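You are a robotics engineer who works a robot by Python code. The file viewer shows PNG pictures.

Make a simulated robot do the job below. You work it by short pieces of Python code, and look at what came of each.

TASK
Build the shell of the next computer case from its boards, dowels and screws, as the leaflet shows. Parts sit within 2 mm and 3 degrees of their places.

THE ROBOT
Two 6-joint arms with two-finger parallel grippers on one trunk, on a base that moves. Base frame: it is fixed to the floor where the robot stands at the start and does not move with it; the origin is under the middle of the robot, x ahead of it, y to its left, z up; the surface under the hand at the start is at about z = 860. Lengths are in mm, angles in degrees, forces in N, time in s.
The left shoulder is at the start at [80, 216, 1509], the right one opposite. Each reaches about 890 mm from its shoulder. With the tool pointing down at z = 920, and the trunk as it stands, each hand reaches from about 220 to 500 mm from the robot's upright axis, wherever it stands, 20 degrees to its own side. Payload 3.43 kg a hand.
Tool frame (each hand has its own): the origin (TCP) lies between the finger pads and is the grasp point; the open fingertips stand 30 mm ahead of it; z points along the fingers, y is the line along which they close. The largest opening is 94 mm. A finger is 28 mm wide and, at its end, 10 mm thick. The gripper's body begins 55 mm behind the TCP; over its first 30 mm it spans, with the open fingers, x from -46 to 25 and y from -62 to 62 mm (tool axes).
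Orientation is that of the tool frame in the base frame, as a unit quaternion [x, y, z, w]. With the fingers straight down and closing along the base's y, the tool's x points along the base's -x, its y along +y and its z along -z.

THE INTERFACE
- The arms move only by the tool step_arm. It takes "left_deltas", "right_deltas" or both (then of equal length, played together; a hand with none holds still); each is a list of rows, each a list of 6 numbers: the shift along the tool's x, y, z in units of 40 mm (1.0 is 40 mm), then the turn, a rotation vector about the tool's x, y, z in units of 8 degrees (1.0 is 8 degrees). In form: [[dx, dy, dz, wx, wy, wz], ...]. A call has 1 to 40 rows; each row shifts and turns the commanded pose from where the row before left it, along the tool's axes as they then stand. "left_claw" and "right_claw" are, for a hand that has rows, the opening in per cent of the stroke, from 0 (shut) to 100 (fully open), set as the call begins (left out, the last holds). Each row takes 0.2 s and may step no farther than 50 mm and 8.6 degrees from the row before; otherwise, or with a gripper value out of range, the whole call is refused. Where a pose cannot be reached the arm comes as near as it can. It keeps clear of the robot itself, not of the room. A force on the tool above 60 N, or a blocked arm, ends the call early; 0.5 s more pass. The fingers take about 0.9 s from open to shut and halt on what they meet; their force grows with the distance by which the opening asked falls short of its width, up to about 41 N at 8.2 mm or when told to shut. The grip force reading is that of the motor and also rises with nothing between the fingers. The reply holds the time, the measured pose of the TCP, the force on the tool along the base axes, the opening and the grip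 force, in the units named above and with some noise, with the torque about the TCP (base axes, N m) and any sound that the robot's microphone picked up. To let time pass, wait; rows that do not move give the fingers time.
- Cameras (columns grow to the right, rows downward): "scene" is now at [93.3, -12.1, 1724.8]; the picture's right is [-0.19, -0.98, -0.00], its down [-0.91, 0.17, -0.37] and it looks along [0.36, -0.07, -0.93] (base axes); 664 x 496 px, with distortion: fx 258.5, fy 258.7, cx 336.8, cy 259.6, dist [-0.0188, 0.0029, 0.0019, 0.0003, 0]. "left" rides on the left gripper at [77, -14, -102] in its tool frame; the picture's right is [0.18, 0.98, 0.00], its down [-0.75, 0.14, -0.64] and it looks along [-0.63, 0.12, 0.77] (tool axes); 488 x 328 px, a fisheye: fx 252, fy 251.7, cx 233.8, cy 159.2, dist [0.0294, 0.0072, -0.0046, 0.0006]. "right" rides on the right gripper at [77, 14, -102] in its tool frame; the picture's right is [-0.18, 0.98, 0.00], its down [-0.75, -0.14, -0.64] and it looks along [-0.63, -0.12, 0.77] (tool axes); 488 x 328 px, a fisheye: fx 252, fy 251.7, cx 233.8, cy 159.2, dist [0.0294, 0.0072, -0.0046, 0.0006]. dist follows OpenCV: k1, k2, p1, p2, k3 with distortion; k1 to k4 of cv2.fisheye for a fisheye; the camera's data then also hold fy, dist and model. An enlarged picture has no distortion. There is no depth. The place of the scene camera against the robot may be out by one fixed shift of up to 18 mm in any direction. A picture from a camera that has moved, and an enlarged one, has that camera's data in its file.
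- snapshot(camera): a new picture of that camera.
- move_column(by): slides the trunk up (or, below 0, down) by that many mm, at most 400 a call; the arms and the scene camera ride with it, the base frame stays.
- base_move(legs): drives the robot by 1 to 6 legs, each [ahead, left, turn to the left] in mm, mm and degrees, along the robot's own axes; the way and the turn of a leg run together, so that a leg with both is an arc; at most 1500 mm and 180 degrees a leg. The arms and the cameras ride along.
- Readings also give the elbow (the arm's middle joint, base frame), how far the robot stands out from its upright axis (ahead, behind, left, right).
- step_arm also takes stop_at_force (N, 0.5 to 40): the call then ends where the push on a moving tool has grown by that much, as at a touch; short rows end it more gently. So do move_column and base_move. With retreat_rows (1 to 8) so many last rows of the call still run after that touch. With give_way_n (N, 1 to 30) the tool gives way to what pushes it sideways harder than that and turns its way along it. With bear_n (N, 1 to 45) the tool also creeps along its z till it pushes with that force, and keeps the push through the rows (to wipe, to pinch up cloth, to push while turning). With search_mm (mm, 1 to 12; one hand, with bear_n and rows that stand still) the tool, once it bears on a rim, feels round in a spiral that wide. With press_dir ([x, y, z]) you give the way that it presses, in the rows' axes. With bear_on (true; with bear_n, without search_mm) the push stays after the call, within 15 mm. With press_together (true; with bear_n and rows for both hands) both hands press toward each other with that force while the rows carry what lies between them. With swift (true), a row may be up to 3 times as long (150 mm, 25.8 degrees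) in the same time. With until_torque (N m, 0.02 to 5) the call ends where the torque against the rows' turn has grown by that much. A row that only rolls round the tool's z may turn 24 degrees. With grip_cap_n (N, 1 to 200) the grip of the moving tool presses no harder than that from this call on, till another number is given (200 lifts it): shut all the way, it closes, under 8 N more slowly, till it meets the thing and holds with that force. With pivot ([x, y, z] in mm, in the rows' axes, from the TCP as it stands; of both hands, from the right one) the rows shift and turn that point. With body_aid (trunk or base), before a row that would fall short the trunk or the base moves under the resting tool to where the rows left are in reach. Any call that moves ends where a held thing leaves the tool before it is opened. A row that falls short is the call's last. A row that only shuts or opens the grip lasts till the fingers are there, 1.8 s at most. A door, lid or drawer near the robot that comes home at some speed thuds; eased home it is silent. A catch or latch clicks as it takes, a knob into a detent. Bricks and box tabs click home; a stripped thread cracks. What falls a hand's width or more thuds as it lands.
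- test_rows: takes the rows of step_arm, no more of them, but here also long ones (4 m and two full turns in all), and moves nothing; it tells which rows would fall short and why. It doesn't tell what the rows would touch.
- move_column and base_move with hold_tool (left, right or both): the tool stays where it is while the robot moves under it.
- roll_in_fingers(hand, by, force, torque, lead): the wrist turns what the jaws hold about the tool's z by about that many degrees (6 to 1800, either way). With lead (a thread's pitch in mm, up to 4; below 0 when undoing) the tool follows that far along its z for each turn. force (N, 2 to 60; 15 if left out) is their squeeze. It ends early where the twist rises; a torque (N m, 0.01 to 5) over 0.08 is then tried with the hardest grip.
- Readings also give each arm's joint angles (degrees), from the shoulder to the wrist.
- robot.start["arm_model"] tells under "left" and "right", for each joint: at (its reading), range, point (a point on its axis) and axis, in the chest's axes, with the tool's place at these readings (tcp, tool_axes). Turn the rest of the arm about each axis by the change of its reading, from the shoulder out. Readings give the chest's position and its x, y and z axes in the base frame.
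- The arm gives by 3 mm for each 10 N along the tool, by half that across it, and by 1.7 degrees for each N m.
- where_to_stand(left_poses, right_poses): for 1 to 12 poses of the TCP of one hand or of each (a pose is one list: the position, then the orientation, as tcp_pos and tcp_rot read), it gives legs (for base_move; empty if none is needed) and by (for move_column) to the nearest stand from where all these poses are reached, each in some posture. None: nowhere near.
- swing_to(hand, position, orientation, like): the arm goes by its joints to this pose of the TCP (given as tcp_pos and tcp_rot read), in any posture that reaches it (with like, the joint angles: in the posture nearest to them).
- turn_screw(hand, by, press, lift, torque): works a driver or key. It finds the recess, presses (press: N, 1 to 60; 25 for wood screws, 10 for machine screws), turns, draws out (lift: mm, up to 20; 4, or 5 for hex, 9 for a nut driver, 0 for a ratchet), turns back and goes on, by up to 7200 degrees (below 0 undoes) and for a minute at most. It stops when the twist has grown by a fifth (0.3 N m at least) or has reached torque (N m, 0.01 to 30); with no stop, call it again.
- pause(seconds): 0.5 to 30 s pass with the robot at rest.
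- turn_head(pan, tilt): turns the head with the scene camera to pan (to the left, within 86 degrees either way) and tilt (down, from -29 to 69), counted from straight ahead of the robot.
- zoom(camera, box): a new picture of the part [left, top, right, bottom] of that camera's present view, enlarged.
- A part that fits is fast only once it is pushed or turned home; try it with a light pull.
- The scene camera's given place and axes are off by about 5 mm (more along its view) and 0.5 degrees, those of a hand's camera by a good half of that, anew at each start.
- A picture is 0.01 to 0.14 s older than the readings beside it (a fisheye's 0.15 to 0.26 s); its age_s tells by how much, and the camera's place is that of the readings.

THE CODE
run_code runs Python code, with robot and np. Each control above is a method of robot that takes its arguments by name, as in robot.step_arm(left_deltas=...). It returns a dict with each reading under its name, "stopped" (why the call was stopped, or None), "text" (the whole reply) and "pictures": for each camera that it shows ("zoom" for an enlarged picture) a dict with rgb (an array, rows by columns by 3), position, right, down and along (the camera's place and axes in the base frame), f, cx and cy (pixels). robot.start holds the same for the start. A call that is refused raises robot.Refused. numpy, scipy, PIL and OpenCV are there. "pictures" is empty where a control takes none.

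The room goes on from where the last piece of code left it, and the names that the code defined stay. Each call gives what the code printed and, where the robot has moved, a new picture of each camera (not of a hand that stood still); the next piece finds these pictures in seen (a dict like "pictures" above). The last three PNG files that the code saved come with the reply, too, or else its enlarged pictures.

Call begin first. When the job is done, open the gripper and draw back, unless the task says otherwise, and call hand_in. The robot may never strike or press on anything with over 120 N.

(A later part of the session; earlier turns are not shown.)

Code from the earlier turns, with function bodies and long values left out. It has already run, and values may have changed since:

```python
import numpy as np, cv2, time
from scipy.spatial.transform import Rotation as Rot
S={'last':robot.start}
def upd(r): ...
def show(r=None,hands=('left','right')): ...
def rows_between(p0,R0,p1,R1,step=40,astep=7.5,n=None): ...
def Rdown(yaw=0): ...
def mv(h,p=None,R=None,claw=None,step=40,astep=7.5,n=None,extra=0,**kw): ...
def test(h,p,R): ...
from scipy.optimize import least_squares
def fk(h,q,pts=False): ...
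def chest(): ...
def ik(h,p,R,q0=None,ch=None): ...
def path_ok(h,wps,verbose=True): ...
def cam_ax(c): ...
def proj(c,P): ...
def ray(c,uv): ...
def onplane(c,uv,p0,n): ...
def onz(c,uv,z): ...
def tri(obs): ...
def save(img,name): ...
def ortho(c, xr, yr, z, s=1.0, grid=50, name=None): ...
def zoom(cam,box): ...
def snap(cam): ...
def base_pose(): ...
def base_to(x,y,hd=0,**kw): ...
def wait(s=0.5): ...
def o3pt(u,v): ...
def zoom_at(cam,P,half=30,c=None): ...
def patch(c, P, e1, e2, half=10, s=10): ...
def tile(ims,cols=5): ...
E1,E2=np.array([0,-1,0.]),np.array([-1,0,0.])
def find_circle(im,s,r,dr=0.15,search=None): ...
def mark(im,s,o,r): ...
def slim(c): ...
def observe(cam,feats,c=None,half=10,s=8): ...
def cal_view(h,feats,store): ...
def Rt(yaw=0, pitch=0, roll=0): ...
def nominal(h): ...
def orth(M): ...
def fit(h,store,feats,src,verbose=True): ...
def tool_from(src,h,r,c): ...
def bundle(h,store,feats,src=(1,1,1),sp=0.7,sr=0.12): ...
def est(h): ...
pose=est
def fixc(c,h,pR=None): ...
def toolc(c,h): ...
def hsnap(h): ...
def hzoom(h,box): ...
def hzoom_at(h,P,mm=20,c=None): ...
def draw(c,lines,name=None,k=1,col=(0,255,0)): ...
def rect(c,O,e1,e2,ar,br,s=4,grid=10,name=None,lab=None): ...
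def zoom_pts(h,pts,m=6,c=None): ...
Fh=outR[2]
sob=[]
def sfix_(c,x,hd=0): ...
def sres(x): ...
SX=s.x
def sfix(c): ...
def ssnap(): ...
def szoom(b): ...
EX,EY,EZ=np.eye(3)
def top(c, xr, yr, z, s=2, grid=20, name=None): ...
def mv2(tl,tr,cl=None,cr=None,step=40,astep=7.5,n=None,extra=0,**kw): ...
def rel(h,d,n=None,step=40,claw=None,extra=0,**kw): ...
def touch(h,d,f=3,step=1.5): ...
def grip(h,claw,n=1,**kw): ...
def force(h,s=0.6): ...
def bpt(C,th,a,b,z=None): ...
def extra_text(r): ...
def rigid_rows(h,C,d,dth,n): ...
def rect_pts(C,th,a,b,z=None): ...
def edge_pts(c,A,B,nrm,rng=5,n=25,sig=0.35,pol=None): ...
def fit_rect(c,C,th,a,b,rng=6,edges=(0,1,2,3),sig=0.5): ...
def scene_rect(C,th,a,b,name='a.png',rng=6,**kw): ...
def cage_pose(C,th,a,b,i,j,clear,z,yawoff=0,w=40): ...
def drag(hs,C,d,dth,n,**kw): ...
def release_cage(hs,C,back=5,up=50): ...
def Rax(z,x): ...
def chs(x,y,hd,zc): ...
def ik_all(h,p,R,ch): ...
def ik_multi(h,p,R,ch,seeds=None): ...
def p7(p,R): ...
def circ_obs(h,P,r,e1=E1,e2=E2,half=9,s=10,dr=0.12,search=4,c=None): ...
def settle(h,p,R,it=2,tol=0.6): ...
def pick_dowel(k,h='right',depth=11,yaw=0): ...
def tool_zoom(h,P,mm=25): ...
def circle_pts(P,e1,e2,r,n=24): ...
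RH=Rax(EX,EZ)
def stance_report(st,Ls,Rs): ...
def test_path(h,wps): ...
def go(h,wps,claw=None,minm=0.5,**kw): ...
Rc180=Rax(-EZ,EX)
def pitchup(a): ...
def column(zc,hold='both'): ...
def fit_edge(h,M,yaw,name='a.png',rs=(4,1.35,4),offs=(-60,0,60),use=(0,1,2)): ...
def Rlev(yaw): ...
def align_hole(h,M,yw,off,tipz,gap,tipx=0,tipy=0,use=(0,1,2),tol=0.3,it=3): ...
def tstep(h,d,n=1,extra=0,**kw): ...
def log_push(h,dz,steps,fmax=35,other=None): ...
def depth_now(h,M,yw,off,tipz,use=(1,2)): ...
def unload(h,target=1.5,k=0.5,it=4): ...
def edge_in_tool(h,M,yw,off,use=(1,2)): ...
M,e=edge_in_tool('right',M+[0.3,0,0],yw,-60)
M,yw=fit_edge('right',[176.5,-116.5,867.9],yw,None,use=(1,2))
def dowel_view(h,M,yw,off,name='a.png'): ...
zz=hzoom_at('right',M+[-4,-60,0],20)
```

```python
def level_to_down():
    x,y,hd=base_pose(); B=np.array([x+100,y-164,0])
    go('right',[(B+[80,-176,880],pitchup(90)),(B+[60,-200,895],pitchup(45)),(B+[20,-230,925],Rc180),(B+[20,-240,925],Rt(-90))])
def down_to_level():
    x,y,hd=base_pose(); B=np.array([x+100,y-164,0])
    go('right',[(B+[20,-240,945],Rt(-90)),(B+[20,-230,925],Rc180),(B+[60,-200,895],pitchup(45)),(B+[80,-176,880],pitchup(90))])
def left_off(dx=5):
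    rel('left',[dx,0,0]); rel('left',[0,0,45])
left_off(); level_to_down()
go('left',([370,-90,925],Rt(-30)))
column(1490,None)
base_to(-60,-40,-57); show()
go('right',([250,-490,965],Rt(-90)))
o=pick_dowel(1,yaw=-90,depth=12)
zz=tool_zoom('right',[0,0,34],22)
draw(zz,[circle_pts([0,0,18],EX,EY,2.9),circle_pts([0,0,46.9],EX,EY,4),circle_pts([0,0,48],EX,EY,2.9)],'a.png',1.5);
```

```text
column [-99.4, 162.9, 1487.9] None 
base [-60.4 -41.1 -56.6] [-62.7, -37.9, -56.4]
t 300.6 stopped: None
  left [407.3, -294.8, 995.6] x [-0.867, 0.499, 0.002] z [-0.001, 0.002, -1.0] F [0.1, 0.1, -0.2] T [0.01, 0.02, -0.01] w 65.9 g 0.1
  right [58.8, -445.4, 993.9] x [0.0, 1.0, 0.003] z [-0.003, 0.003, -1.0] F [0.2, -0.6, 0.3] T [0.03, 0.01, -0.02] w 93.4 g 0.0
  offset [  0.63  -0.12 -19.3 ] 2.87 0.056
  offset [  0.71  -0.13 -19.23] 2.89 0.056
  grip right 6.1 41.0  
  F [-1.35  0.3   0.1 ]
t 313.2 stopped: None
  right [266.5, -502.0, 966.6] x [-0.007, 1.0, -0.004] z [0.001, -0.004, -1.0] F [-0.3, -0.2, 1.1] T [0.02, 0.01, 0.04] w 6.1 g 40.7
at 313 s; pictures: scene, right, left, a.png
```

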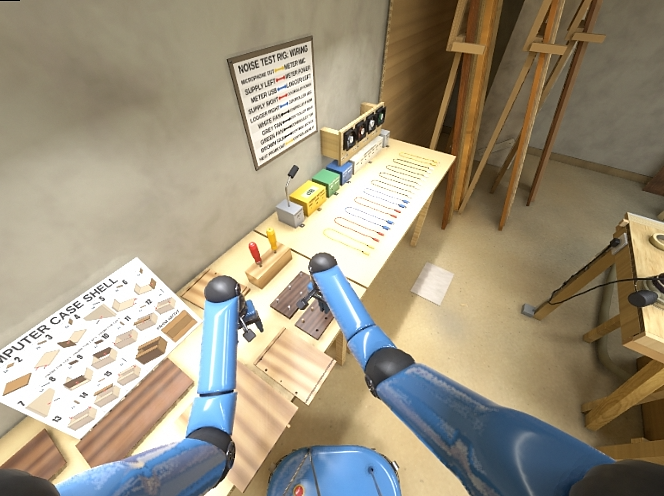

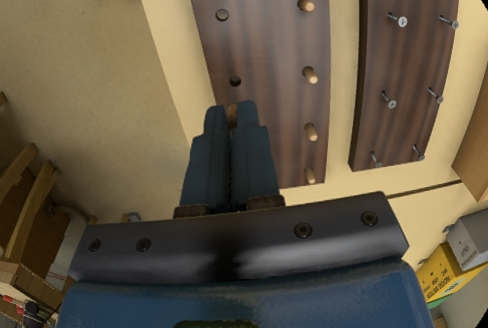

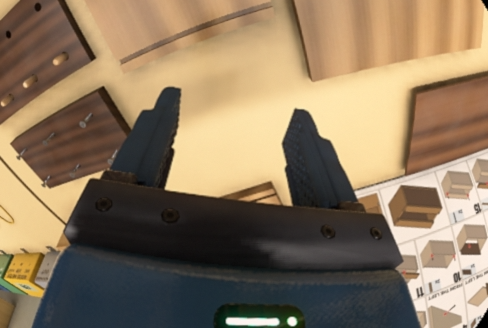

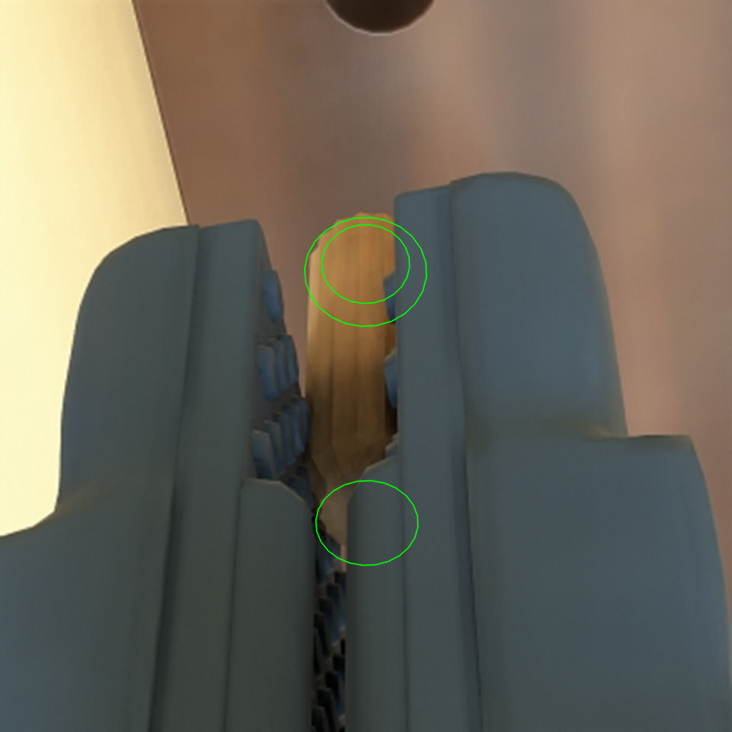

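```python
def fit_edge(h,M,yaw,name=None,use=(0,1,2),out=(0,0,0),quiet=False):
    """M: middle hole; yaw: direction into the board; out: how far a dowel stands out of each hole"""
    M=np.array(M,float); c=hsnap(h); offs=(-60,0,60); y2=yaw
    for it in range(2):
        n=bpt([0,0,0],y2,1,0); t=np.cross(EZ,n); obs=[]
        for k in use:
            P=M+t*offs[k]-n*out[k]; u,v=proj(c,P)[0]
            if not(12<u<476 and 12<v<316): continue
            o=circ_obs(h,P,1.35 if k==1 else (2.85 if out[k] else 4),-t,-EZ,half=9,s=10 ,dr=0.08,search=5 if it==0 else 1.5,c=c)
            if o['sc']>0.03: obs.append((k,o))
        def f(x):
            t_=bpt([0,0,0],x[3],0,1); n_=bpt([0,0,0],x[3],1,0)
            r_=[np.cross(x[:3]+t_*offs[k]-n_*out[k]-o['c']['position'],ray(o['c'],o['uv'])[0])/(0.15 if out[k] else 0.05) for k,o in obs]
            return np.r_[np.ravel(r_),(x[2]-867.8)/0.4,(x[3]-yaw)/1.0]
        s=least_squares(f,np.r_[M,yaw]); M=s.x[:3]; y2=s.x[3]
    if not quiet: print('edge',M,'yaw',round(y2,2),'res',np.abs(s.fun[:-2]).max().round(1),[(k,round(float(o['r']),2)) for k,o in obs])
    if name: save(tile([o['im'] for k,o in obs]),name)
    return M,y2
def align_hole(h,M,yw,off,tipz,gap,tipx=0,tipy=0,use=(0,1,2),out=(0,0,0),tol=0.4,it=3,rot=True):
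    for i in range(it):
        wait(); M,y2=fit_edge(h,M,yw,None,use=use,out=out); yw=y2 if len(use)==3 else yw
        n=bpt([0,0,0],yw,1,0); H=M+np.cross(EZ,n)*off; R=Rlev(yw); p,R0=pose(h)
        e=R0.inv().apply(H-p)-[tipx,tipy,tipz]; re=np.degrees((R0.inv()*R).as_rotvec()); print('   hole-tip (tool)',e,'rot err',re)
        if np.hypot(e[0],e[1])<tol and abs(e[2]-gap)<1.5: break
        if i<it-1:
            if rot and np.linalg.norm(re)>0.45: mv(h,H-R.apply([tipx,tipy,tipz+gap]),R,step=8)
            else: d=e-[0,0,gap]; tstep(h,d,max(1,int(np.linalg.norm(d)/8)))
    return M,yw,e
def back_up(xfar,y,claw=70):
    go('left',([xfar+20,y,935],Rt(0)),claw=claw)
    r=mv('left',[xfar+20,y,893],Rt(0),n=12,stop_at_force=4); assert not r['stopped']
    wait(); p=pose('left')[0]; rel('left',[xfar+12.5-p[0],0,893-p[2]],n=5); wait()
go('right',([100,-450,990],Rt(-90)))
base_to(-100,212,-57)
column(1430,None); show()
down_to_level(); back_up(445.8,-67)
go('right',([100,-56,867.5],RH)); show(); print(S['last']['right_joint angles'])
M,yw,e=align_hole('right',[175.5,-116.5,867.9],-0.1,60,49,22,out=(8.3,0,0),it=2)
M,yw,e=align_hole('right',M,yw,60,49,4,use=(0,1),out=(8.3,0,0),it=4,rot=False)
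zz=tool_zoom('right',[0,0,45],18); save(zz['rgb'],'a.png')
```

```text
base [-102.   212.8  -56.5] [-106.3, 214.4, -56.3]
column [-101.1, 211.0, 1431.2] None 
t 319.3 stopped: None
  left [367.0, -43.1, 938.2] x [-0.868, 0.497, 0.002] z [-0.001, 0.002, -1.0] F [0.2, 0.4, 0.3] T [0.02, -0.01, 0.01] w 65.9 g 0.1
  right [61.4, -199.8, 932.1] x [-0.001, 1.0, 0.001] z [0.001, 0.001, -1.0] F [-0.3, 0.8, -0.2] T [0.01, 0.01, -0.02] w 6.1 g 40.7
t 334.3 stopped: None
  left [459.0, -66.5, 893.2] x [-1.0, 0.0, -0.0] z [0.0, -0.002, -1.0] F [0.6, 0.4, 0.4] T [-0.03, 0.02, 0.01] w 65.9 g 0.2
  right [100.5, -56.9, 867.2] x [-0.0, -0.001, 1.0] z [1.0, -0.001, -0.0] F [0.1, -0.5, 0.3] T [-0.01, -0.01, 0.03] w 6.1 g 41.0
[-24.5, -19.4, 0.0, 75.1, 132.2, -45.5, 37.8]
edge [ 174.58 -116.06  868.31] yaw -0.06 res 0.2 [(0, 2.82), (1, 1.34), (2, 3.99)]
   hole-tip (tool) [ 0.87 -1.27 25.62] rot err [ 0.15  0.03 -0.11]
edge [ 174.31 -116.36  868.27] yaw -0.06 res 0.3 [(0, 2.81), (1, 1.34), (2, 3.99)]
   hole-tip (tool) [-0.39  0.84 21.92] rot err [ 0.14  0.01 -0.1 ]
edge [ 174.5  -116.45  868.05] yaw -0.16 res 0.3 [(0, 2.82), (1, 1.33)]
   hole-tip (tool) [-0.61  0.97 22.13] rot err [ 0.1   0.01 -0.14]
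edge [ 175.32 -116.21  868.09] yaw 0.08 res 0.4 [(0, 2.83), (1, 1.34)]
   hole-tip (tool) [-0.65 -0.42  4.05] rot err [ 0.07  0.02 -0.04]
edge [ 175.16 -116.26  867.99] yaw -0.04 res 0.2 [(0, 2.82), (1, 1.34)]
   hole-tip (tool) [-0.41 -0.53  3.96] rot err [ 0.05  0.03 -0.09]
edge [ 174.02 -116.62  867.9 ] yaw 0.07 res 0.1 [(0, 2.81), (1, 1.34)]
   hole-tip (tool) [0.01 0.19 4.32] rot err [ 0.03  0.02 -0.09]
at 339 s; pictures: scene, right, left, a.png
```

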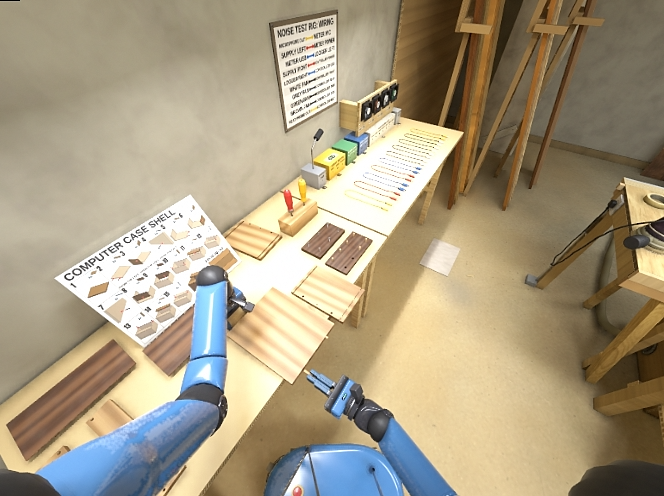

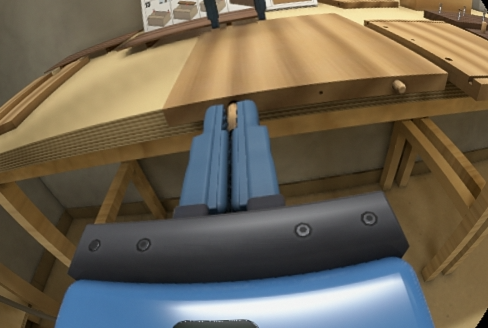

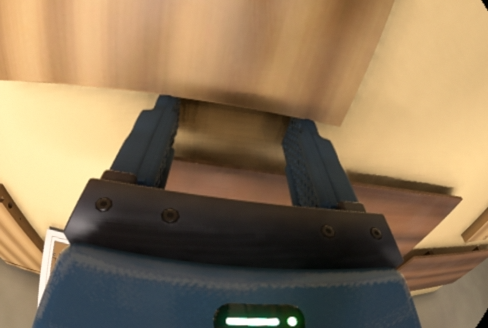

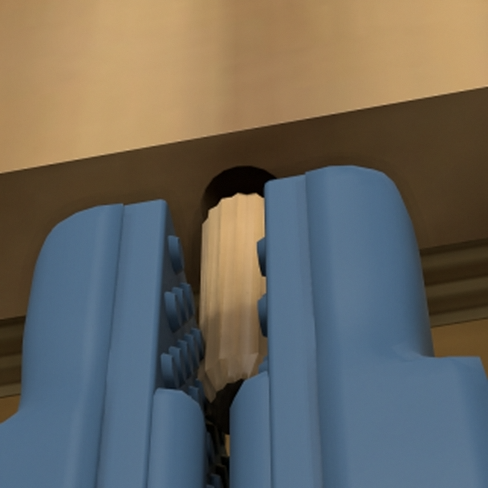

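```python
def hole_in_tool(h,M,yw,off,use,out):
    M,y2=fit_edge(h,M,yw,None,use=use,out=out,quiet=True); H=M+bpt([0,0,0],yw,0,1)*off; p,R=pose(h); return M,R.inv().apply(H-p)
def drive_dowel(M,yw,off,tipz,use,out,h='right'):
    for i in range(12):
        r=tstep(h,[0,0,2.5],2,extra=3); F=np.array(r[h+'_mean force'])
        if -F[0]>6:
            M,e=hole_in_tool(h,M+[0.5,0,0],yw,off,use,out); dep=tipz-e[2]; print('  F',F,'depth',round(dep,1),e[:2])
            if -F[0]>6+2.5*max(dep,0): raise RuntimeError('not going in')
        if -F[0]>18 or r['stopped']: break
    unload(h); grip(h,20,2); tstep(h,[0,0,-19],3); grip(h,0,2); wait()
    M,e=hole_in_tool(h,M-[4,0,0],yw,off,use,out); print('  before push',e); tstep(h,[e[0],e[1],0])
    f=0; last=None
    for i in range(30):
        r=tstep(h,[0,0,4 if f<36 else 2],2,extra=3); F=np.array(r[h+'_mean force']); f=-F[0]
        M,e=hole_in_tool(h,M+[0.8 if f>5 else 0,0,0],yw,off,use,out)
        if f>30: print('  F',F,'stands out',round(e[2]-30,2),e[:2],extra_text(r))
        if f>50 or r['stopped'] or (e[2]-30<7.6): break
    tstep(h,[0,0,-30],10); tstep(h,[0,0,-25],2,extra=3,**{h+'_claw':100}); wait()
    return M-[12,0,0]
M=drive_dowel(M,yw,60,49,(0,1),(8.3,0,0))
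M,yw=fit_edge('right',[175.5,-116,867.9],yw,None,use=(0,1),out=(8.3,0,0))
dowel_view('right',M,yw,60);
```

```text
F [-7.87  0.34 -0.98] depth 5.2 [2.26 0.31]
  F [-8.69  0.23 -1.98] depth 6.4 [3.   0.37]
  F [-9.2  -0.42 -2.89] depth 8.0 [3.09 0.38]
  F [-12.13   0.64   0.86] depth 9.3 [1.83 0.57]
  F [-10.61  -0.24  -2.8 ] depth 11.6 [3.67 0.46]
  F [-13.39  -0.04  -2.54] depth 12.5 [3.65 0.41]
  F [-14.31   0.12  -0.9 ] depth 13.6 [3.76 0.55]
  unloaded [-1.1  -0.13 -2.95]
  grip right 19.1 0.0  
  grip right 0.0 30.5  
  before push [ 1.21 -0.03 51.74]
  F [-31.89   0.2    2.15] stands out 13.88 [4.29 2.44] 
  F [-33.33   2.59   4.89] stands out 11.43 [2.7  3.28] 
  F [-37.94   2.1    4.69] stands out 10.88 [2.58 6.04] 
  F [-39.69   2.     6.08] stands out 10.62 [1.96 6.46] 
  F [-42.54   1.62   6.86] stands out 9.09 [2.58 6.34] 
  F [-42.56   3.01   7.56] stands out 8.06 [1.58 6.88] 
  F [-44.97   3.22   6.94] stands out 7.1 [2.23 6.83] 
edge [ 163.93 -111.23  872.22] yaw 8.0 res 7.3 [(0, 2.9), (1, 1.59)]
  dowel stands out 9.52 r 2.88 sc 0.021
at 381 s; pictures: scene, right, a.png
```

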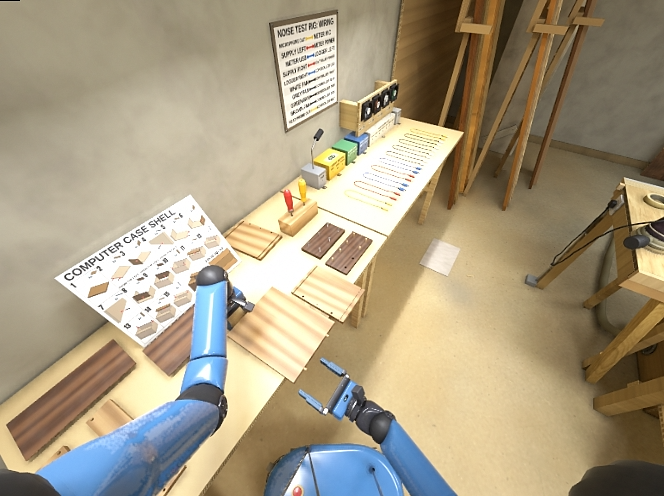

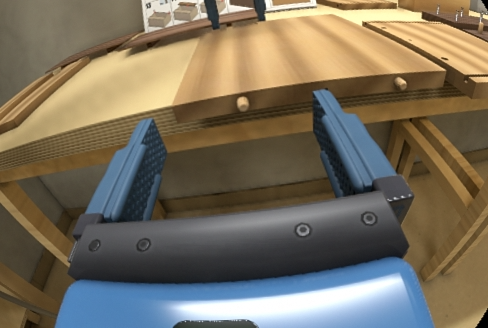

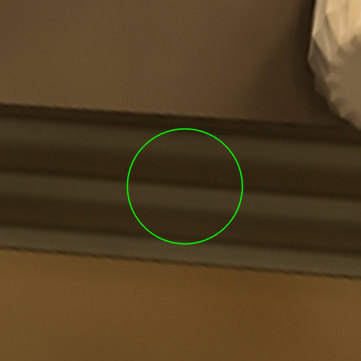

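```python
go('right',([105,-118,860],RH),claw=100); wait()
cE=hzoom('right',[70,60,400,160]); 
rect(cE,[175,0,867.5],-EY,EZ,(0,240),(-25,20),4,10,'a.png')
Cb,thb=scene_rect([310,-120,875],90,220,270,name='b.png',rng=8,edges=(0,1,2,3))
```

```text
rect [ 308.62 -126.05  875.  ] 90.86 n 66 med 0.32
at 382 s; pictures: scene, right, a.png, b.png
```

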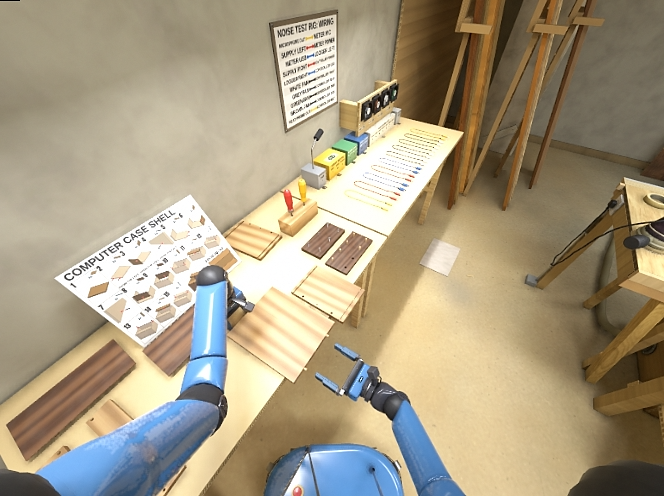

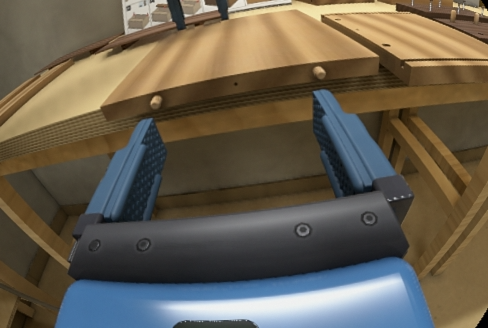

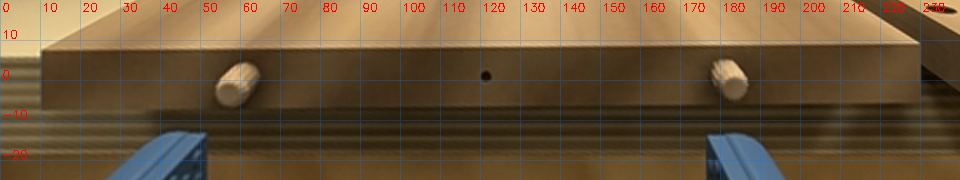

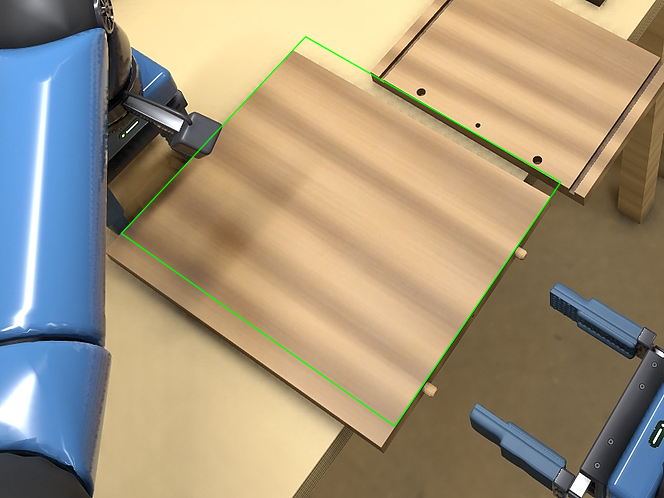

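```python
def edge_frame(h,M,yw,spans=((-100,-72),(-45,-12),(12,45),(72,100))):
    """pose of the board's holed edge from its upper and lower arris and the pilot hole"""
    c=hsnap(h); M=np.array(M,float)
    for it in range(2):
        n=bpt([0,0,0],yw,1,0);t=np.cross(EZ,n); D=[]
        for a,b in spans:
            u,v=proj(c,M+t*(a+b)/2)[0]
            if not(20<u<468 and 20<v<308): continue
            zz=hzoom_at(h,M+t*(a+b)/2,28,c)
            pts,st=edge_pts(zz,M+t*a+[0,0,7.5],M+t*b+[0,0,7.5],EZ,3,8,0.25,pol=1); D+=[(zz['position'],p,7.5) for p,s_ in zip(pts,st) if s_>8]
        o=circ_obs(h,M,1.35,-t,-EZ,half=9,s=10,dr=0.08,search=5,c=c)
        def f(x):
            n_=bpt([0,0,0],x[3],1,0); r_=[]
            for C_,p,dz in D:
                d=p-C_; q=C_+d*((x[:3]-C_)@n_)/(d@n_); r_.append((q[2]-x[2]-dz)/0.1)
            return np.r_[r_,np.cross(x[:3]-o['c']['position'],ray(o['c'],o['uv'])[0])/0.05,(x[2]-867.8)/0.3]
        s=least_squares(f,np.r_[M,yw],loss='soft_l1'); M=s.x[:3];yw=s.x[3]
    print('edge',M,round(yw,2),len(D),np.median(np.abs(s.fun)).round(2)); return M,yw
M,yw=edge_frame('right',[177,-121.5,867.9],1.2)
dowel_view('right',M,yw,-60,'a.png');dowel_view('right',M,yw,60,'b.png')
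q=zoom_at('scene',Fh[1],22,snap('scene'))
for hd in (0,base_pose()[2]):
    qq=sfix_(q,SX,hd); im=patch(qq,Fh[1],E1,E2,25,5); o,rr,sc,res=find_circle(im,5,3.8,0.1); print(hd,o[0]*E1+o[1]*E2,sc)
```

```text
edge [ 176.35 -121.38  867.72] 1.12 32 0.02
  dowel stands out 8.73 r 2.82 sc 0.044
  dowel stands out 9.56 r 2.84 sc 0.046
0 [11.36 11.33 -0.  ] 0.07685664296150208
-56.51015542808287 [-2.87  9.84  0.  ] 0.07699394226074219
at 382 s; pictures: a.png, b.png
```

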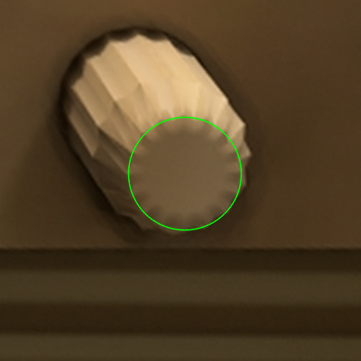

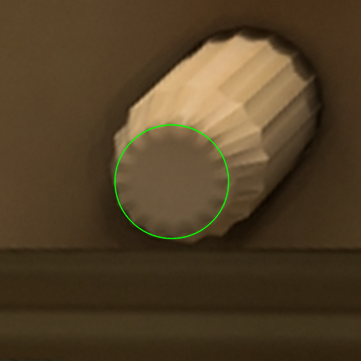

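```python
def back_at(M,yw,off,L=270,claw=70,z=893):
    n=bpt([0,0,0],yw,1,0);t=np.cross(EZ,n); P=np.array(M)+t*off+n*L; P[2]=z
    p,R=pose('left')
    if p[2]<z+20:
        rel('left',n*6); rel('left',[0,0,z+35-p[2]])
    go('left',(P+n*20+[0,0,35],Rt(yw)),claw=claw)
    r=mv('left',P+n*20,Rt(yw),n=10,stop_at_force=4); assert not r['stopped']
    wait(); p=pose('left')[0]; rel('left',P+n*13.3-p,n=5); wait()
def press_dowel(M,yw,off,out,fmax=52,h='right'):
    n=bpt([0,0,0],yw,1,0);t=np.cross(EZ,n); H=np.array(M)+t*off; R=Rlev(yw)
    go(h,(H-n*(30+out+12),R),claw=0,extra=3); settle(h,H-n*(30+out+4),R,2)
    f=0
    for i in range(30):
        r=tstep(h,[0,0,8 if f<30 else (3 if f<fmax-7 else 1.5)],3,extra=3); F=np.array(r[h+'_mean force']); f=-F@n
        if f>30: print('  F',F,pose(h)[0],S['last']['left_tcp_pos'],extra_text(r))
        if f>fmax-1.5 or r['stopped']: break
    wait(1.0)
    tstep(h,[0,0,-30],8); tstep(h,[0,0,-25],2)
def check_dowels(M,yw):
    n=bpt([0,0,0],yw,1,0); go('right',(np.array(M)-n*72+[0,0,-7],Rlev(yw)),claw=100,extra=2); wait()
    M,yw=edge_frame('right',M,yw); a=dowel_view('right',M,yw,-60,'a.png');b=dowel_view('right',M,yw,60,'b.png'); return M,yw
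back_at(M,yw,60); press_dowel(M,yw,60,9.6); M,yw=check_dowels(M,yw)
back_at(M,yw,-60); press_dowel(M,yw,-60,8.7); M,yw=check_dowels(M,yw)
```

```text
F [-35.38  -1.89   6.68] [148.36 -58.72 866.71] [469.4, -55.8, 897.0] 
  F [-37.25  -1.95   4.43] [148.99 -59.29 864.75] [470.4, -57.2, 895.7] 
  F [-40.14  -1.83   5.21] [151.1  -58.83 864.19] [471.0, -56.1, 897.7] 
  F [-44.41  -1.71   3.61] [152.68 -58.49 862.69] [471.3, -56.2, 896.9] 
  F [-46.45  -3.26   1.65] [154.65 -58.02 861.6 ] [475.5, -56.4, 897.0] 
  F [-46.78  -1.24   0.16] [156.04 -57.57 861.42] [475.2, -56.4, 897.9] 
  F [-49.37  -1.48   1.27] [156.74 -57.87 860.41] [475.5, -56.5, 898.0] 
Traceback (most recent call last):
  File "code58", line 23, in <module>
    back_at(M,yw,60); press_dowel(M,yw,60,9.6); M,yw=check_dowels(M,yw)
                      ~~~~~~~~~~~^^^^^^^^^^^^^
  File "code58", line 15, in press_dowel
    r=tstep(h,[0,0,8 if f<30 else (3 if f<fmax-7 else 1.5)],3,extra=3); F=np.array(r[h+'_mean force']); f=-F@n
                                                                                   ~^^^^^^^^^^^^^^^^^
KeyError: 'right_mean force'
at 407 s; hardest force stop 94 N; pictures: scene, right, left
```

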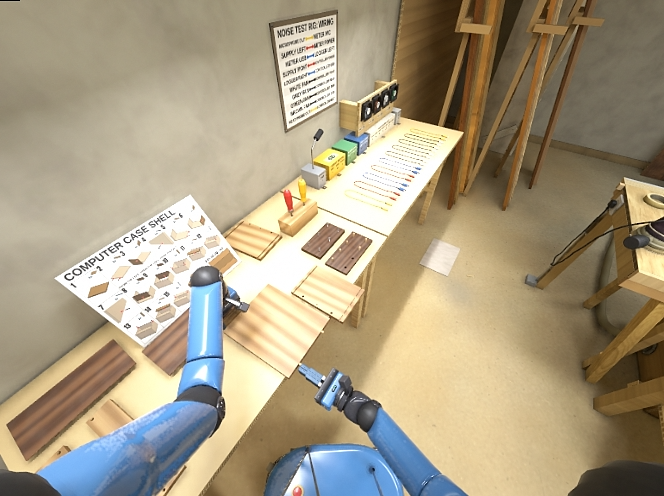

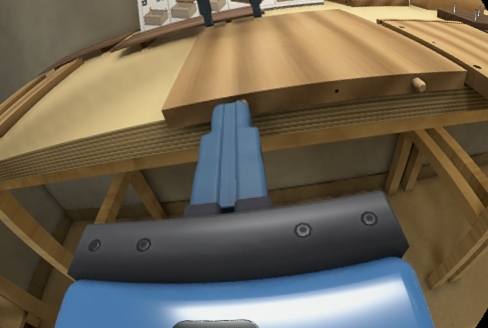

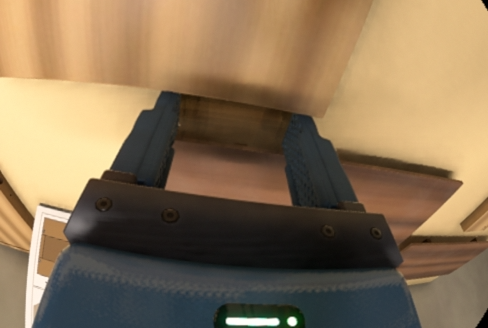

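```python
print(S['last']['text'])
tstep('right',[0,0,-25],4); wait(); show()
z1=tool_zoom('right',[0,0,55],45); save(z1['rgb'],'a.png')
z2=zoom('left',[100,40,488,240]); save(z2['rgb'],'b.png')
z3=zoom('scene',[130,250,370,400]); save(z3['rgb'],'c.png')
```

```text
t: 407.0
left_tcp_pos: [476.7, -57.6, 897.2]
left_tcp_rot: [-0.011, 1.0, -0.002, 0.028]
left_wrist_force: [1.7, -0.3, -1.7]
left_wrist_torque: [0.13, -0.08, 0.09]
left_width: 66.4
left_grasp_force: 0.1
left_joint angles: [13.4, 18.4, 0.0, 78.9, -2.0, -94.7, 44.0]
left_elbow: [232.0, 162.7, 1100.9]
right_tcp_pos: [154.8, -57.3, 861.4]
right_tcp_rot: [0.709, 0.0, 0.706, -0.006]
right_wrist_force: [0.5, -0.3, 0.0]
right_wrist_torque: [0.0, 0.02, 0.03]
right_width: 0.9
right_grasp_force: 0.0
right_joint angles: [-32.0, -11.5, 0.0, 67.7, 139.6, -41.0, 33.0]
right_elbow: [-269.5, 40.4, 1069.3]
right joints allow a turn about the tool's z of: [140.0, -200.0]
trunk travel left (down, up): [-763.0, 77.0]
robot x, y, heading: [-106.3, 214.4, -56.3]
stands out: [595.0, 353.0, 378.0, 351.0]
chest position: [-102.3, 210.1, 1431.0]
chest axes: [[0.5519, -0.8339, 0.0002], [0.8339, 0.5519, 0.0004], [-0.0004, 0.0, 1.0]]
head pan, tilt: [0.0, 50.0]
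stops so far: 1, the hardest at 94 N
stopped in row 2 (right hand): the force on the tool passed its limit at 94 N (the readings are from after the stop); the commanded pose is now the measured one
t 408.7 stopped: None
  left [477.1, -57.3, 897.2] x [-0.998, -0.02, -0.054] z [0.054, -0.007, -0.999] F [-0.3, -0.4, -0.3] T [0.0, 0.01, -0.02] w 66.4 g 0.1
  right [131.3, -56.7, 860.3] x [0.007, -0.008, 1.0] z [1.0, 0.014, -0.007] F [-0.6, 0.0, -0.3] T [-0.01, -0.01, 0.0] w 0.0 g 0.0
at 409 s; pictures: scene, right, a.png, b.png, c.png
```

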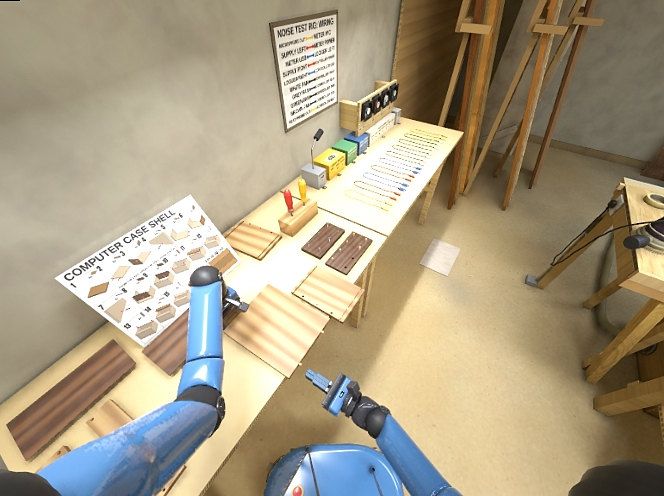

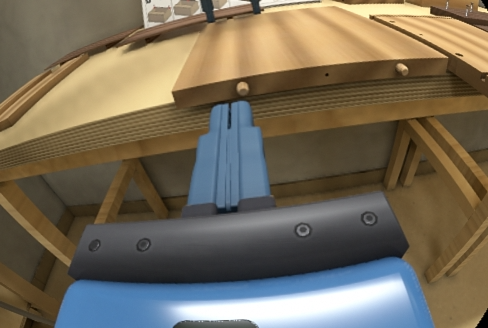

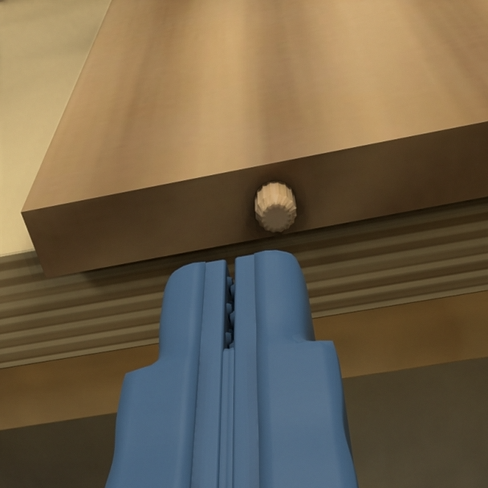

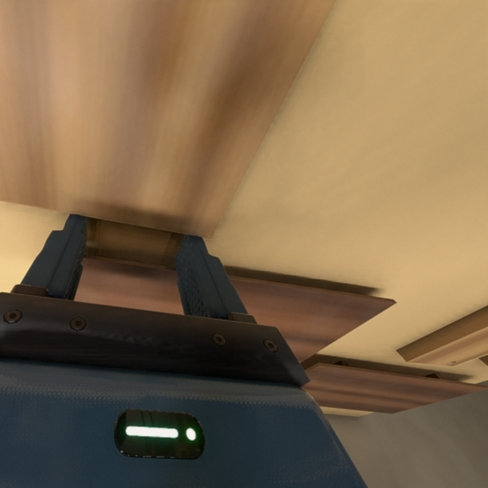

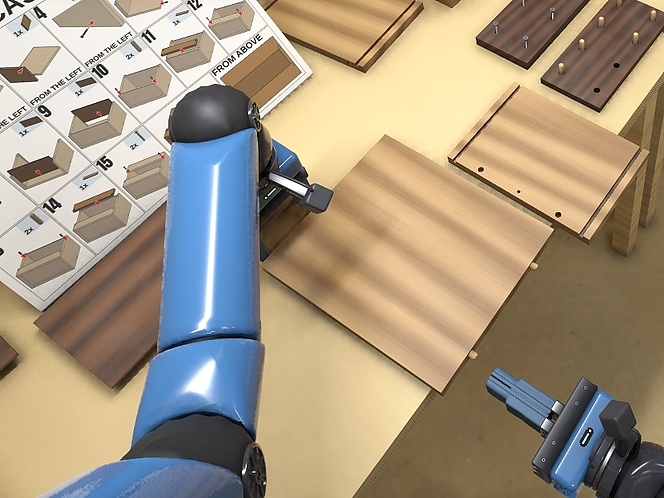

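```python
rel('left',[0,0,45]); go('left',([400,60,935],Rt(-20)))
Mg=np.array([193,-122,867.8])
go('right',(Mg-[72,0,7],Rlev(1.5)),claw=100,extra=2); wait()
cE=hzoom('right',[70,60,400,160]); rect(cE,[193,0,867.5],-EY,EZ,(0,240),(-25,20),4,10,'c.png')
z3=zoom('scene',[130,250,370,400]); save(z3['rgb'],'d.png')
```

```text
> None stops so far: 1, the hardest at 94 N
  > stops so far: 1, the hardest at 94 N
  > stops so far: 1, the hardest at 94 N
at 413 s; pictures: scene, right, left, c.png, d.png
```

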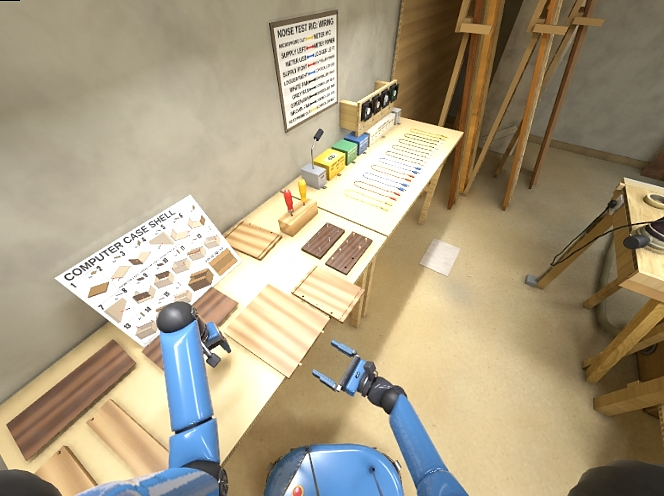

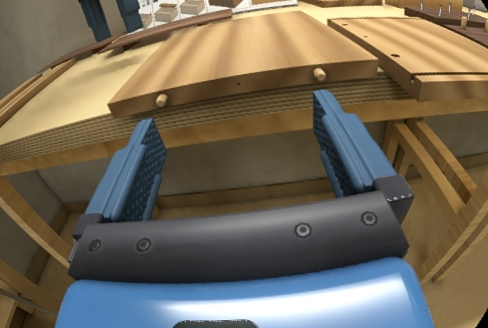

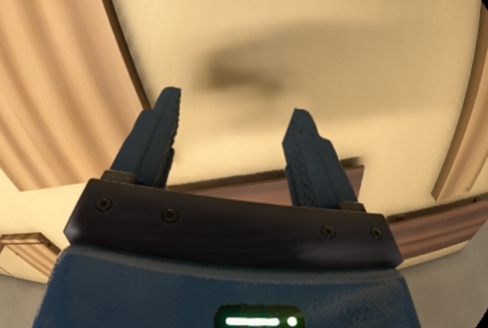

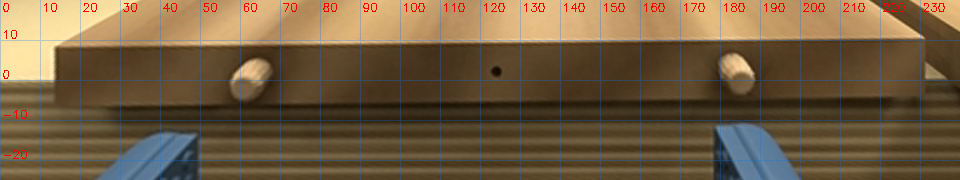

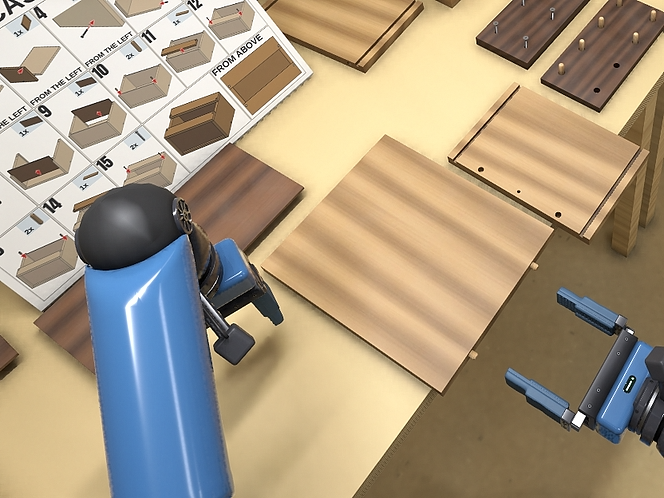

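```python
def extra_text(r):
    keys=('t:','left_','right_','trunk travel','robot x','stands out','chest ','head pan','left joints','right joints','stopped','stops so far')
    return ' | '.join(l for l in r['text'].split('\n') if not l.startswith(keys))
M,yw=edge_frame('right',[196.5,-124,867.8],1.3); dowel_view('right',M,yw,-60,None);dowel_view('right',M,yw,60,None)
sob=[(F,c,uv,0.0) for F,c,uv in [s_[:3] for s_ in sob]]
def scene_marks(hd):
    c=snap('scene'); n=0
    for k in range(6):
        F=Fh[k]; q=zoom_at('scene',F,22,sfix(c)); qq=sfix(q); im=patch(qq,F,E1,E2,20,5); o,rr,sc,res=find_circle(im,5,3.8,0.1)
        if sc>0.06: sob.append((F,slim(q),proj(qq,F+o[0]*E1+o[1]*E2)[0],hd)); n+=1
    print(n,'marks')
def scene_refit():
    global SX
    def sres(x):
        o=[]
        for F,c,uv,hd in sob:
            cc=sfix_(c,x,hd); o.append(np.cross(F-cc['position'],ray(cc,uv)[0])/0.8)
        return np.r_[np.ravel(o),x[:3]/12,x[3:]/0.5]
    s=least_squares(sres,SX); SX=s.x; print(SX,np.abs(s.fun[:-6]*0.8).max())
scene_marks(base_pose()[2]); scene_refit()
a=zoom_pts('scene',[[150,200,875],[640,200,875],[150,-420,875],[640,-420,875]],2); top(a,(140,660),(-430,200),875,1.5,20,'a.png');
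```

```text
edge [ 197.06 -123.71  867.8 ] 1.47 32 0.23
  dowel stands out 9.11 r 2.87 sc 0.042
  dowel stands out 9.09 r 2.83 sc 0.046
6 marks
[ -9.74 -20.01 -18.74   0.91   0.08   1.01] 2.0393407477429264
at 413 s; pictures: a.png
```

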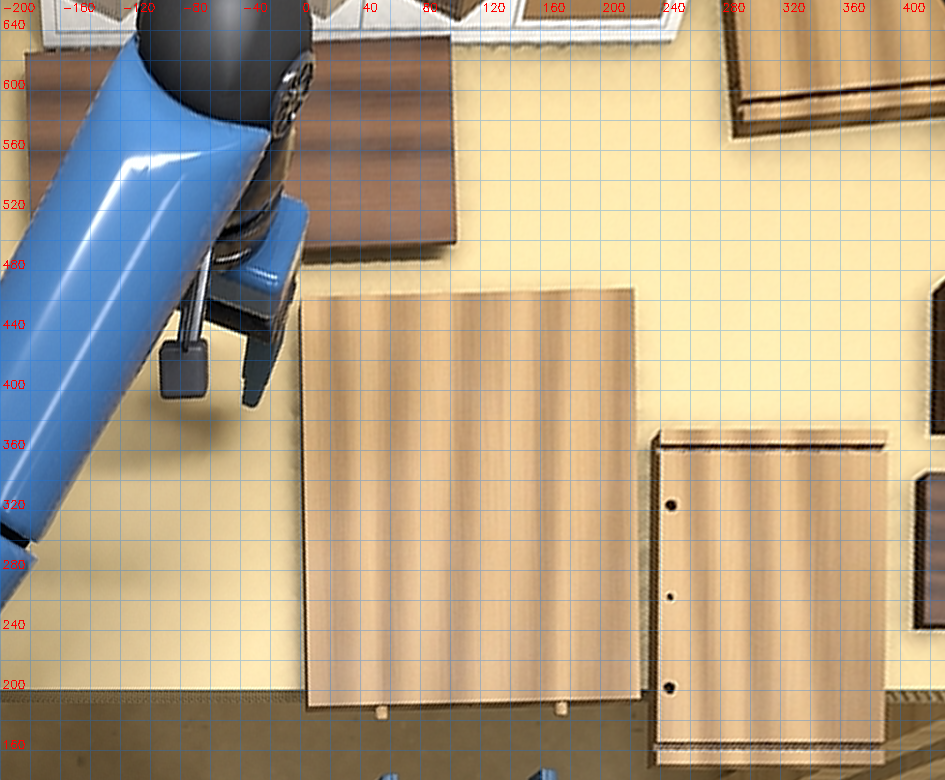

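```python
def sfix_(c,x,hd=0):
    c=dict(c); A=orth(cam_ax(c).T)@Rot.from_rotvec(np.radians(x[3:6])).as_matrix()
    c['position']=np.array(c['position'])+Rot.from_euler('z',hd,degrees=True).apply(x[:3])+(x[6:9] if len(x)>6 else 0); c['right'],c['down'],c['along']=A[:,0],A[:,1],A[:,2]; return c
n_=bpt([0,0,0],yw,1,0);t_=np.cross(EZ,n_)
raw=dict(a); 
c_now=snap('scene')
for k in ('position','right','down','along'): raw[k]=c_now[k]
for (u,v),(da,dt) in zip([(308,706),(641,698),(634,288.5),(300,296)],[(0,110),(0,-110),(270,-110),(270,110)]):
    Pm=np.array([660-v/1.5,200-u/1.5,875]); F=M+n_*da+t_*dt; F[2]=875; print(Pm-F)
    sob.append((F,slim(raw),proj(a,Pm)[0],base_pose()[2]))
def scene_refit():
    global SX
    def sres(x):
        o=[]
        for F,c,uv,hd in sob:
            cc=sfix_(c,x,hd); o.append(np.cross(F-cc['position'],ray(cc,uv)[0])/0.8)
        return np.r_[np.ravel(o),x[:3]/12,x[3:6]/0.5,x[6:]/12]
    s=least_squares(sres,np.zeros(9)); SX=s.x; print(SX,np.abs(s.fun[:-9]*0.8).max())
scene_refit()
```

```text
[-4.9   8.42  0.  ]
[-5.23  6.35  0.  ]
[-2.14  4.07  0.  ]
[-1.48  6.81  0.  ]
[11.15 -4.67 -5.66 -0.16  0.44  0.61 -6.27 -7.2  -5.66] 1.1359899492223349
at 413 s; pictures: none, as the robot has not moved
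```

```python
RV=Rax(EX,-EY)
go('right',([80,-124,880],RH))
go('left',([420,60,935],Rt(-20)))
base_to(-170,50,-57); show()
go('right',[([90,-325,880],RH),([100,-335,867.5],RV)],claw=60); wait(); print(S['last']['right_joint angles'])
cE=hzoom('right',[60,0,420,200]); save(cE['rgb'],'a.png')
print(S['last']['text'])
```

```text
base [-172.1   49.6  -56.2] [-173.3, 52.5, -56.2]
t 417.7 stopped: None
  left [352.8, -98.9, 933.3] x [-0.943, 0.333, 0.002] z [-0.002, 0.002, -1.0] F [0.3, -0.2, 0.0] T [0.0, 0.0, -0.01] w 66.4 g 0.1
  right [12.1, -285.8, 878.5] x [-0.0, 0.001, 1.0] z [1.0, 0.001, -0.0] F [0.5, 0.2, 0.0] T [-0.03, 0.02, -0.01] w 94.0 g 0.0
[-11.4, -0.5, 0.0, 57.7, 118.9, -53.4, 137.3]
t: 422.6
left_tcp_pos: [353.1, -98.4, 933.2]
left_tcp_rot: [0.169, 0.986, 0.001, -0.001]
left_wrist_force: [0.0, 0.1, -0.5]
left_mean force: [0.28, 0.03, 0.2]
left_wrist_torque: [0.02, -0.01, 0.01]
left_width: 66.4
left_grasp_force: 0.1
left_joint angles: [22.3, 2.0, 0.0, 107.1, 0.0, -109.1, 14.5]
left_elbow: [95.0, 73.1, 1068.7]
right_tcp_pos: [98.1, -335.0, 866.4]
right_tcp_rot: [0.5, -0.5, 0.501, -0.499]
right_wrist_force: [-0.1, 0.7, -0.4]
right_mean force: [0.07, 0.3, -0.28]
right_wrist_torque: [-0.02, 0.04, -0.01]
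right_width: 56.1
right_grasp_force: 0.2
right_joint angles: [-11.4, -0.5, 0.0, 57.7, 118.9, -53.4, 137.3]
right_elbow: [-283.9, -161.6, 1069.6]
trunk travel left (down, up): [-763.0, 77.0]
robot x, y, heading: [-173.3, 52.6, -56.2]
stands out: [498.0, 392.0, 406.0, 357.0]
chest position: [-171.6, 49.7, 1431.4]
chest axes: [[0.5565, -0.8308, -0.0001], [0.8308, 0.5565, 0.0], [0.0001, -0.0001, 1.0]]
head pan, tilt: [0.0, 50.0]
stops so far: 1, the hardest at 94 N
at 423 s; pictures: scene, right, left, a.png
```

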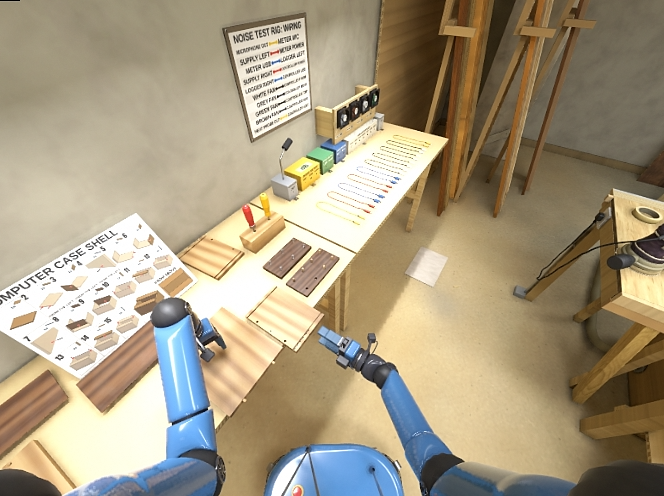

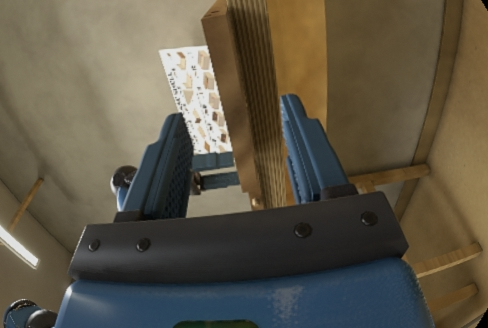

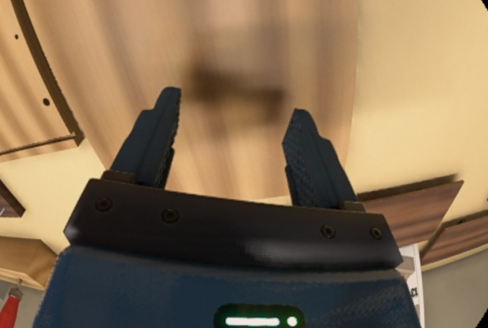

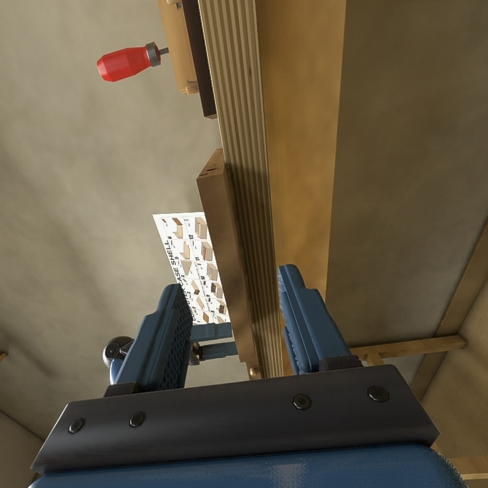

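```python
settle('right',[100,-335,867.7],RV,2)
r=rel('right',[61,0,0],n=14,stop_at_force=4); assert not r['stopped']
wait(); print(pose('right')[0])
grip('right',0); print(force('right'))
rel('right',[0,0,25],n=6); r=wait(); show(hands=['right']); print(r['right_mean force'])
z3=zoom('scene',[235,275,375,375]); save(z3['rgb'],'a.png')
```

```text
[ 163.27 -335.52  869.78]
  grip right 19.3 41.3  
[-0.1  -0.2  -0.39]
t 432.6 stopped: None
  right [162.1, -334.3, 893.0] x [-0.004, -1.0, -0.004] z [1.0, -0.004, -0.008] F [0.3, 0.1, -3.9] T [-0.08, 0.34, 0.0] w 19.3 g 41.1
[-0.2, -0.16, -3.2]
at 433 s; pictures: scene, right, a.png
```

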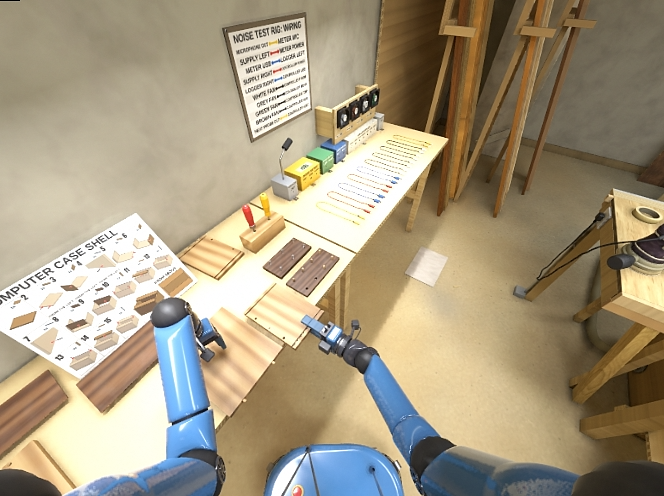

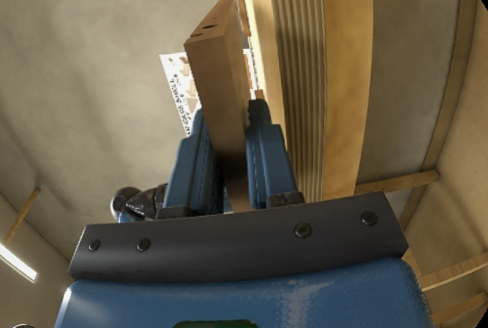

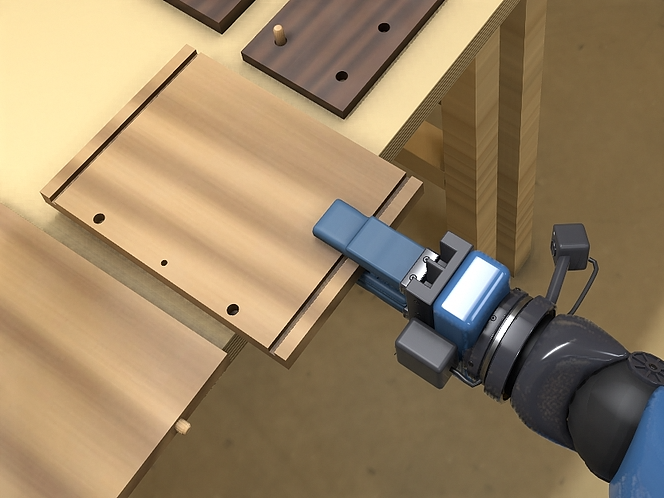

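```python
rel('right',[0,0,50],n=8)
print(test_path('left',[([333,10,935],Rt(-90)),([333,10,893.5],Rt(-90)),([333,-121,893.5],Rt(-90))]))
go('left',([333,10,935],Rt(-90)),claw=100)
r=mv('left',[333,10,893.5],Rt(-90),n=10,stop_at_force=4); assert not r['stopped']
r=mv('left',[333,-121.5,893.5],Rt(-90),step=7,stop_at_force=8); show()
rel('left',[0,5,0]); rel('left',[0,0,45]); wait()
z3=zoom('scene',[195,265,375,395]); save(z3['rgb'],'a.png')
```

```text
every row is in reach
t 445.7 stopped: None
  left [332.1, -121.7, 892.9] x [-0.003, 1.0, -0.001] z [-0.001, -0.001, -1.0] F [-1.2, 1.2, 0.7] T [0.0, 0.02, -0.03] w 94.2 g 0.0
  right [163.4, -335.0, 943.3] x [-0.004, -1.0, -0.006] z [1.0, -0.004, 0.002] F [0.1, -0.6, -4.2] T [-0.03, 0.39, 0.01] w 19.3 g 41.3
at 448 s; pictures: scene, right, left, a.png
```

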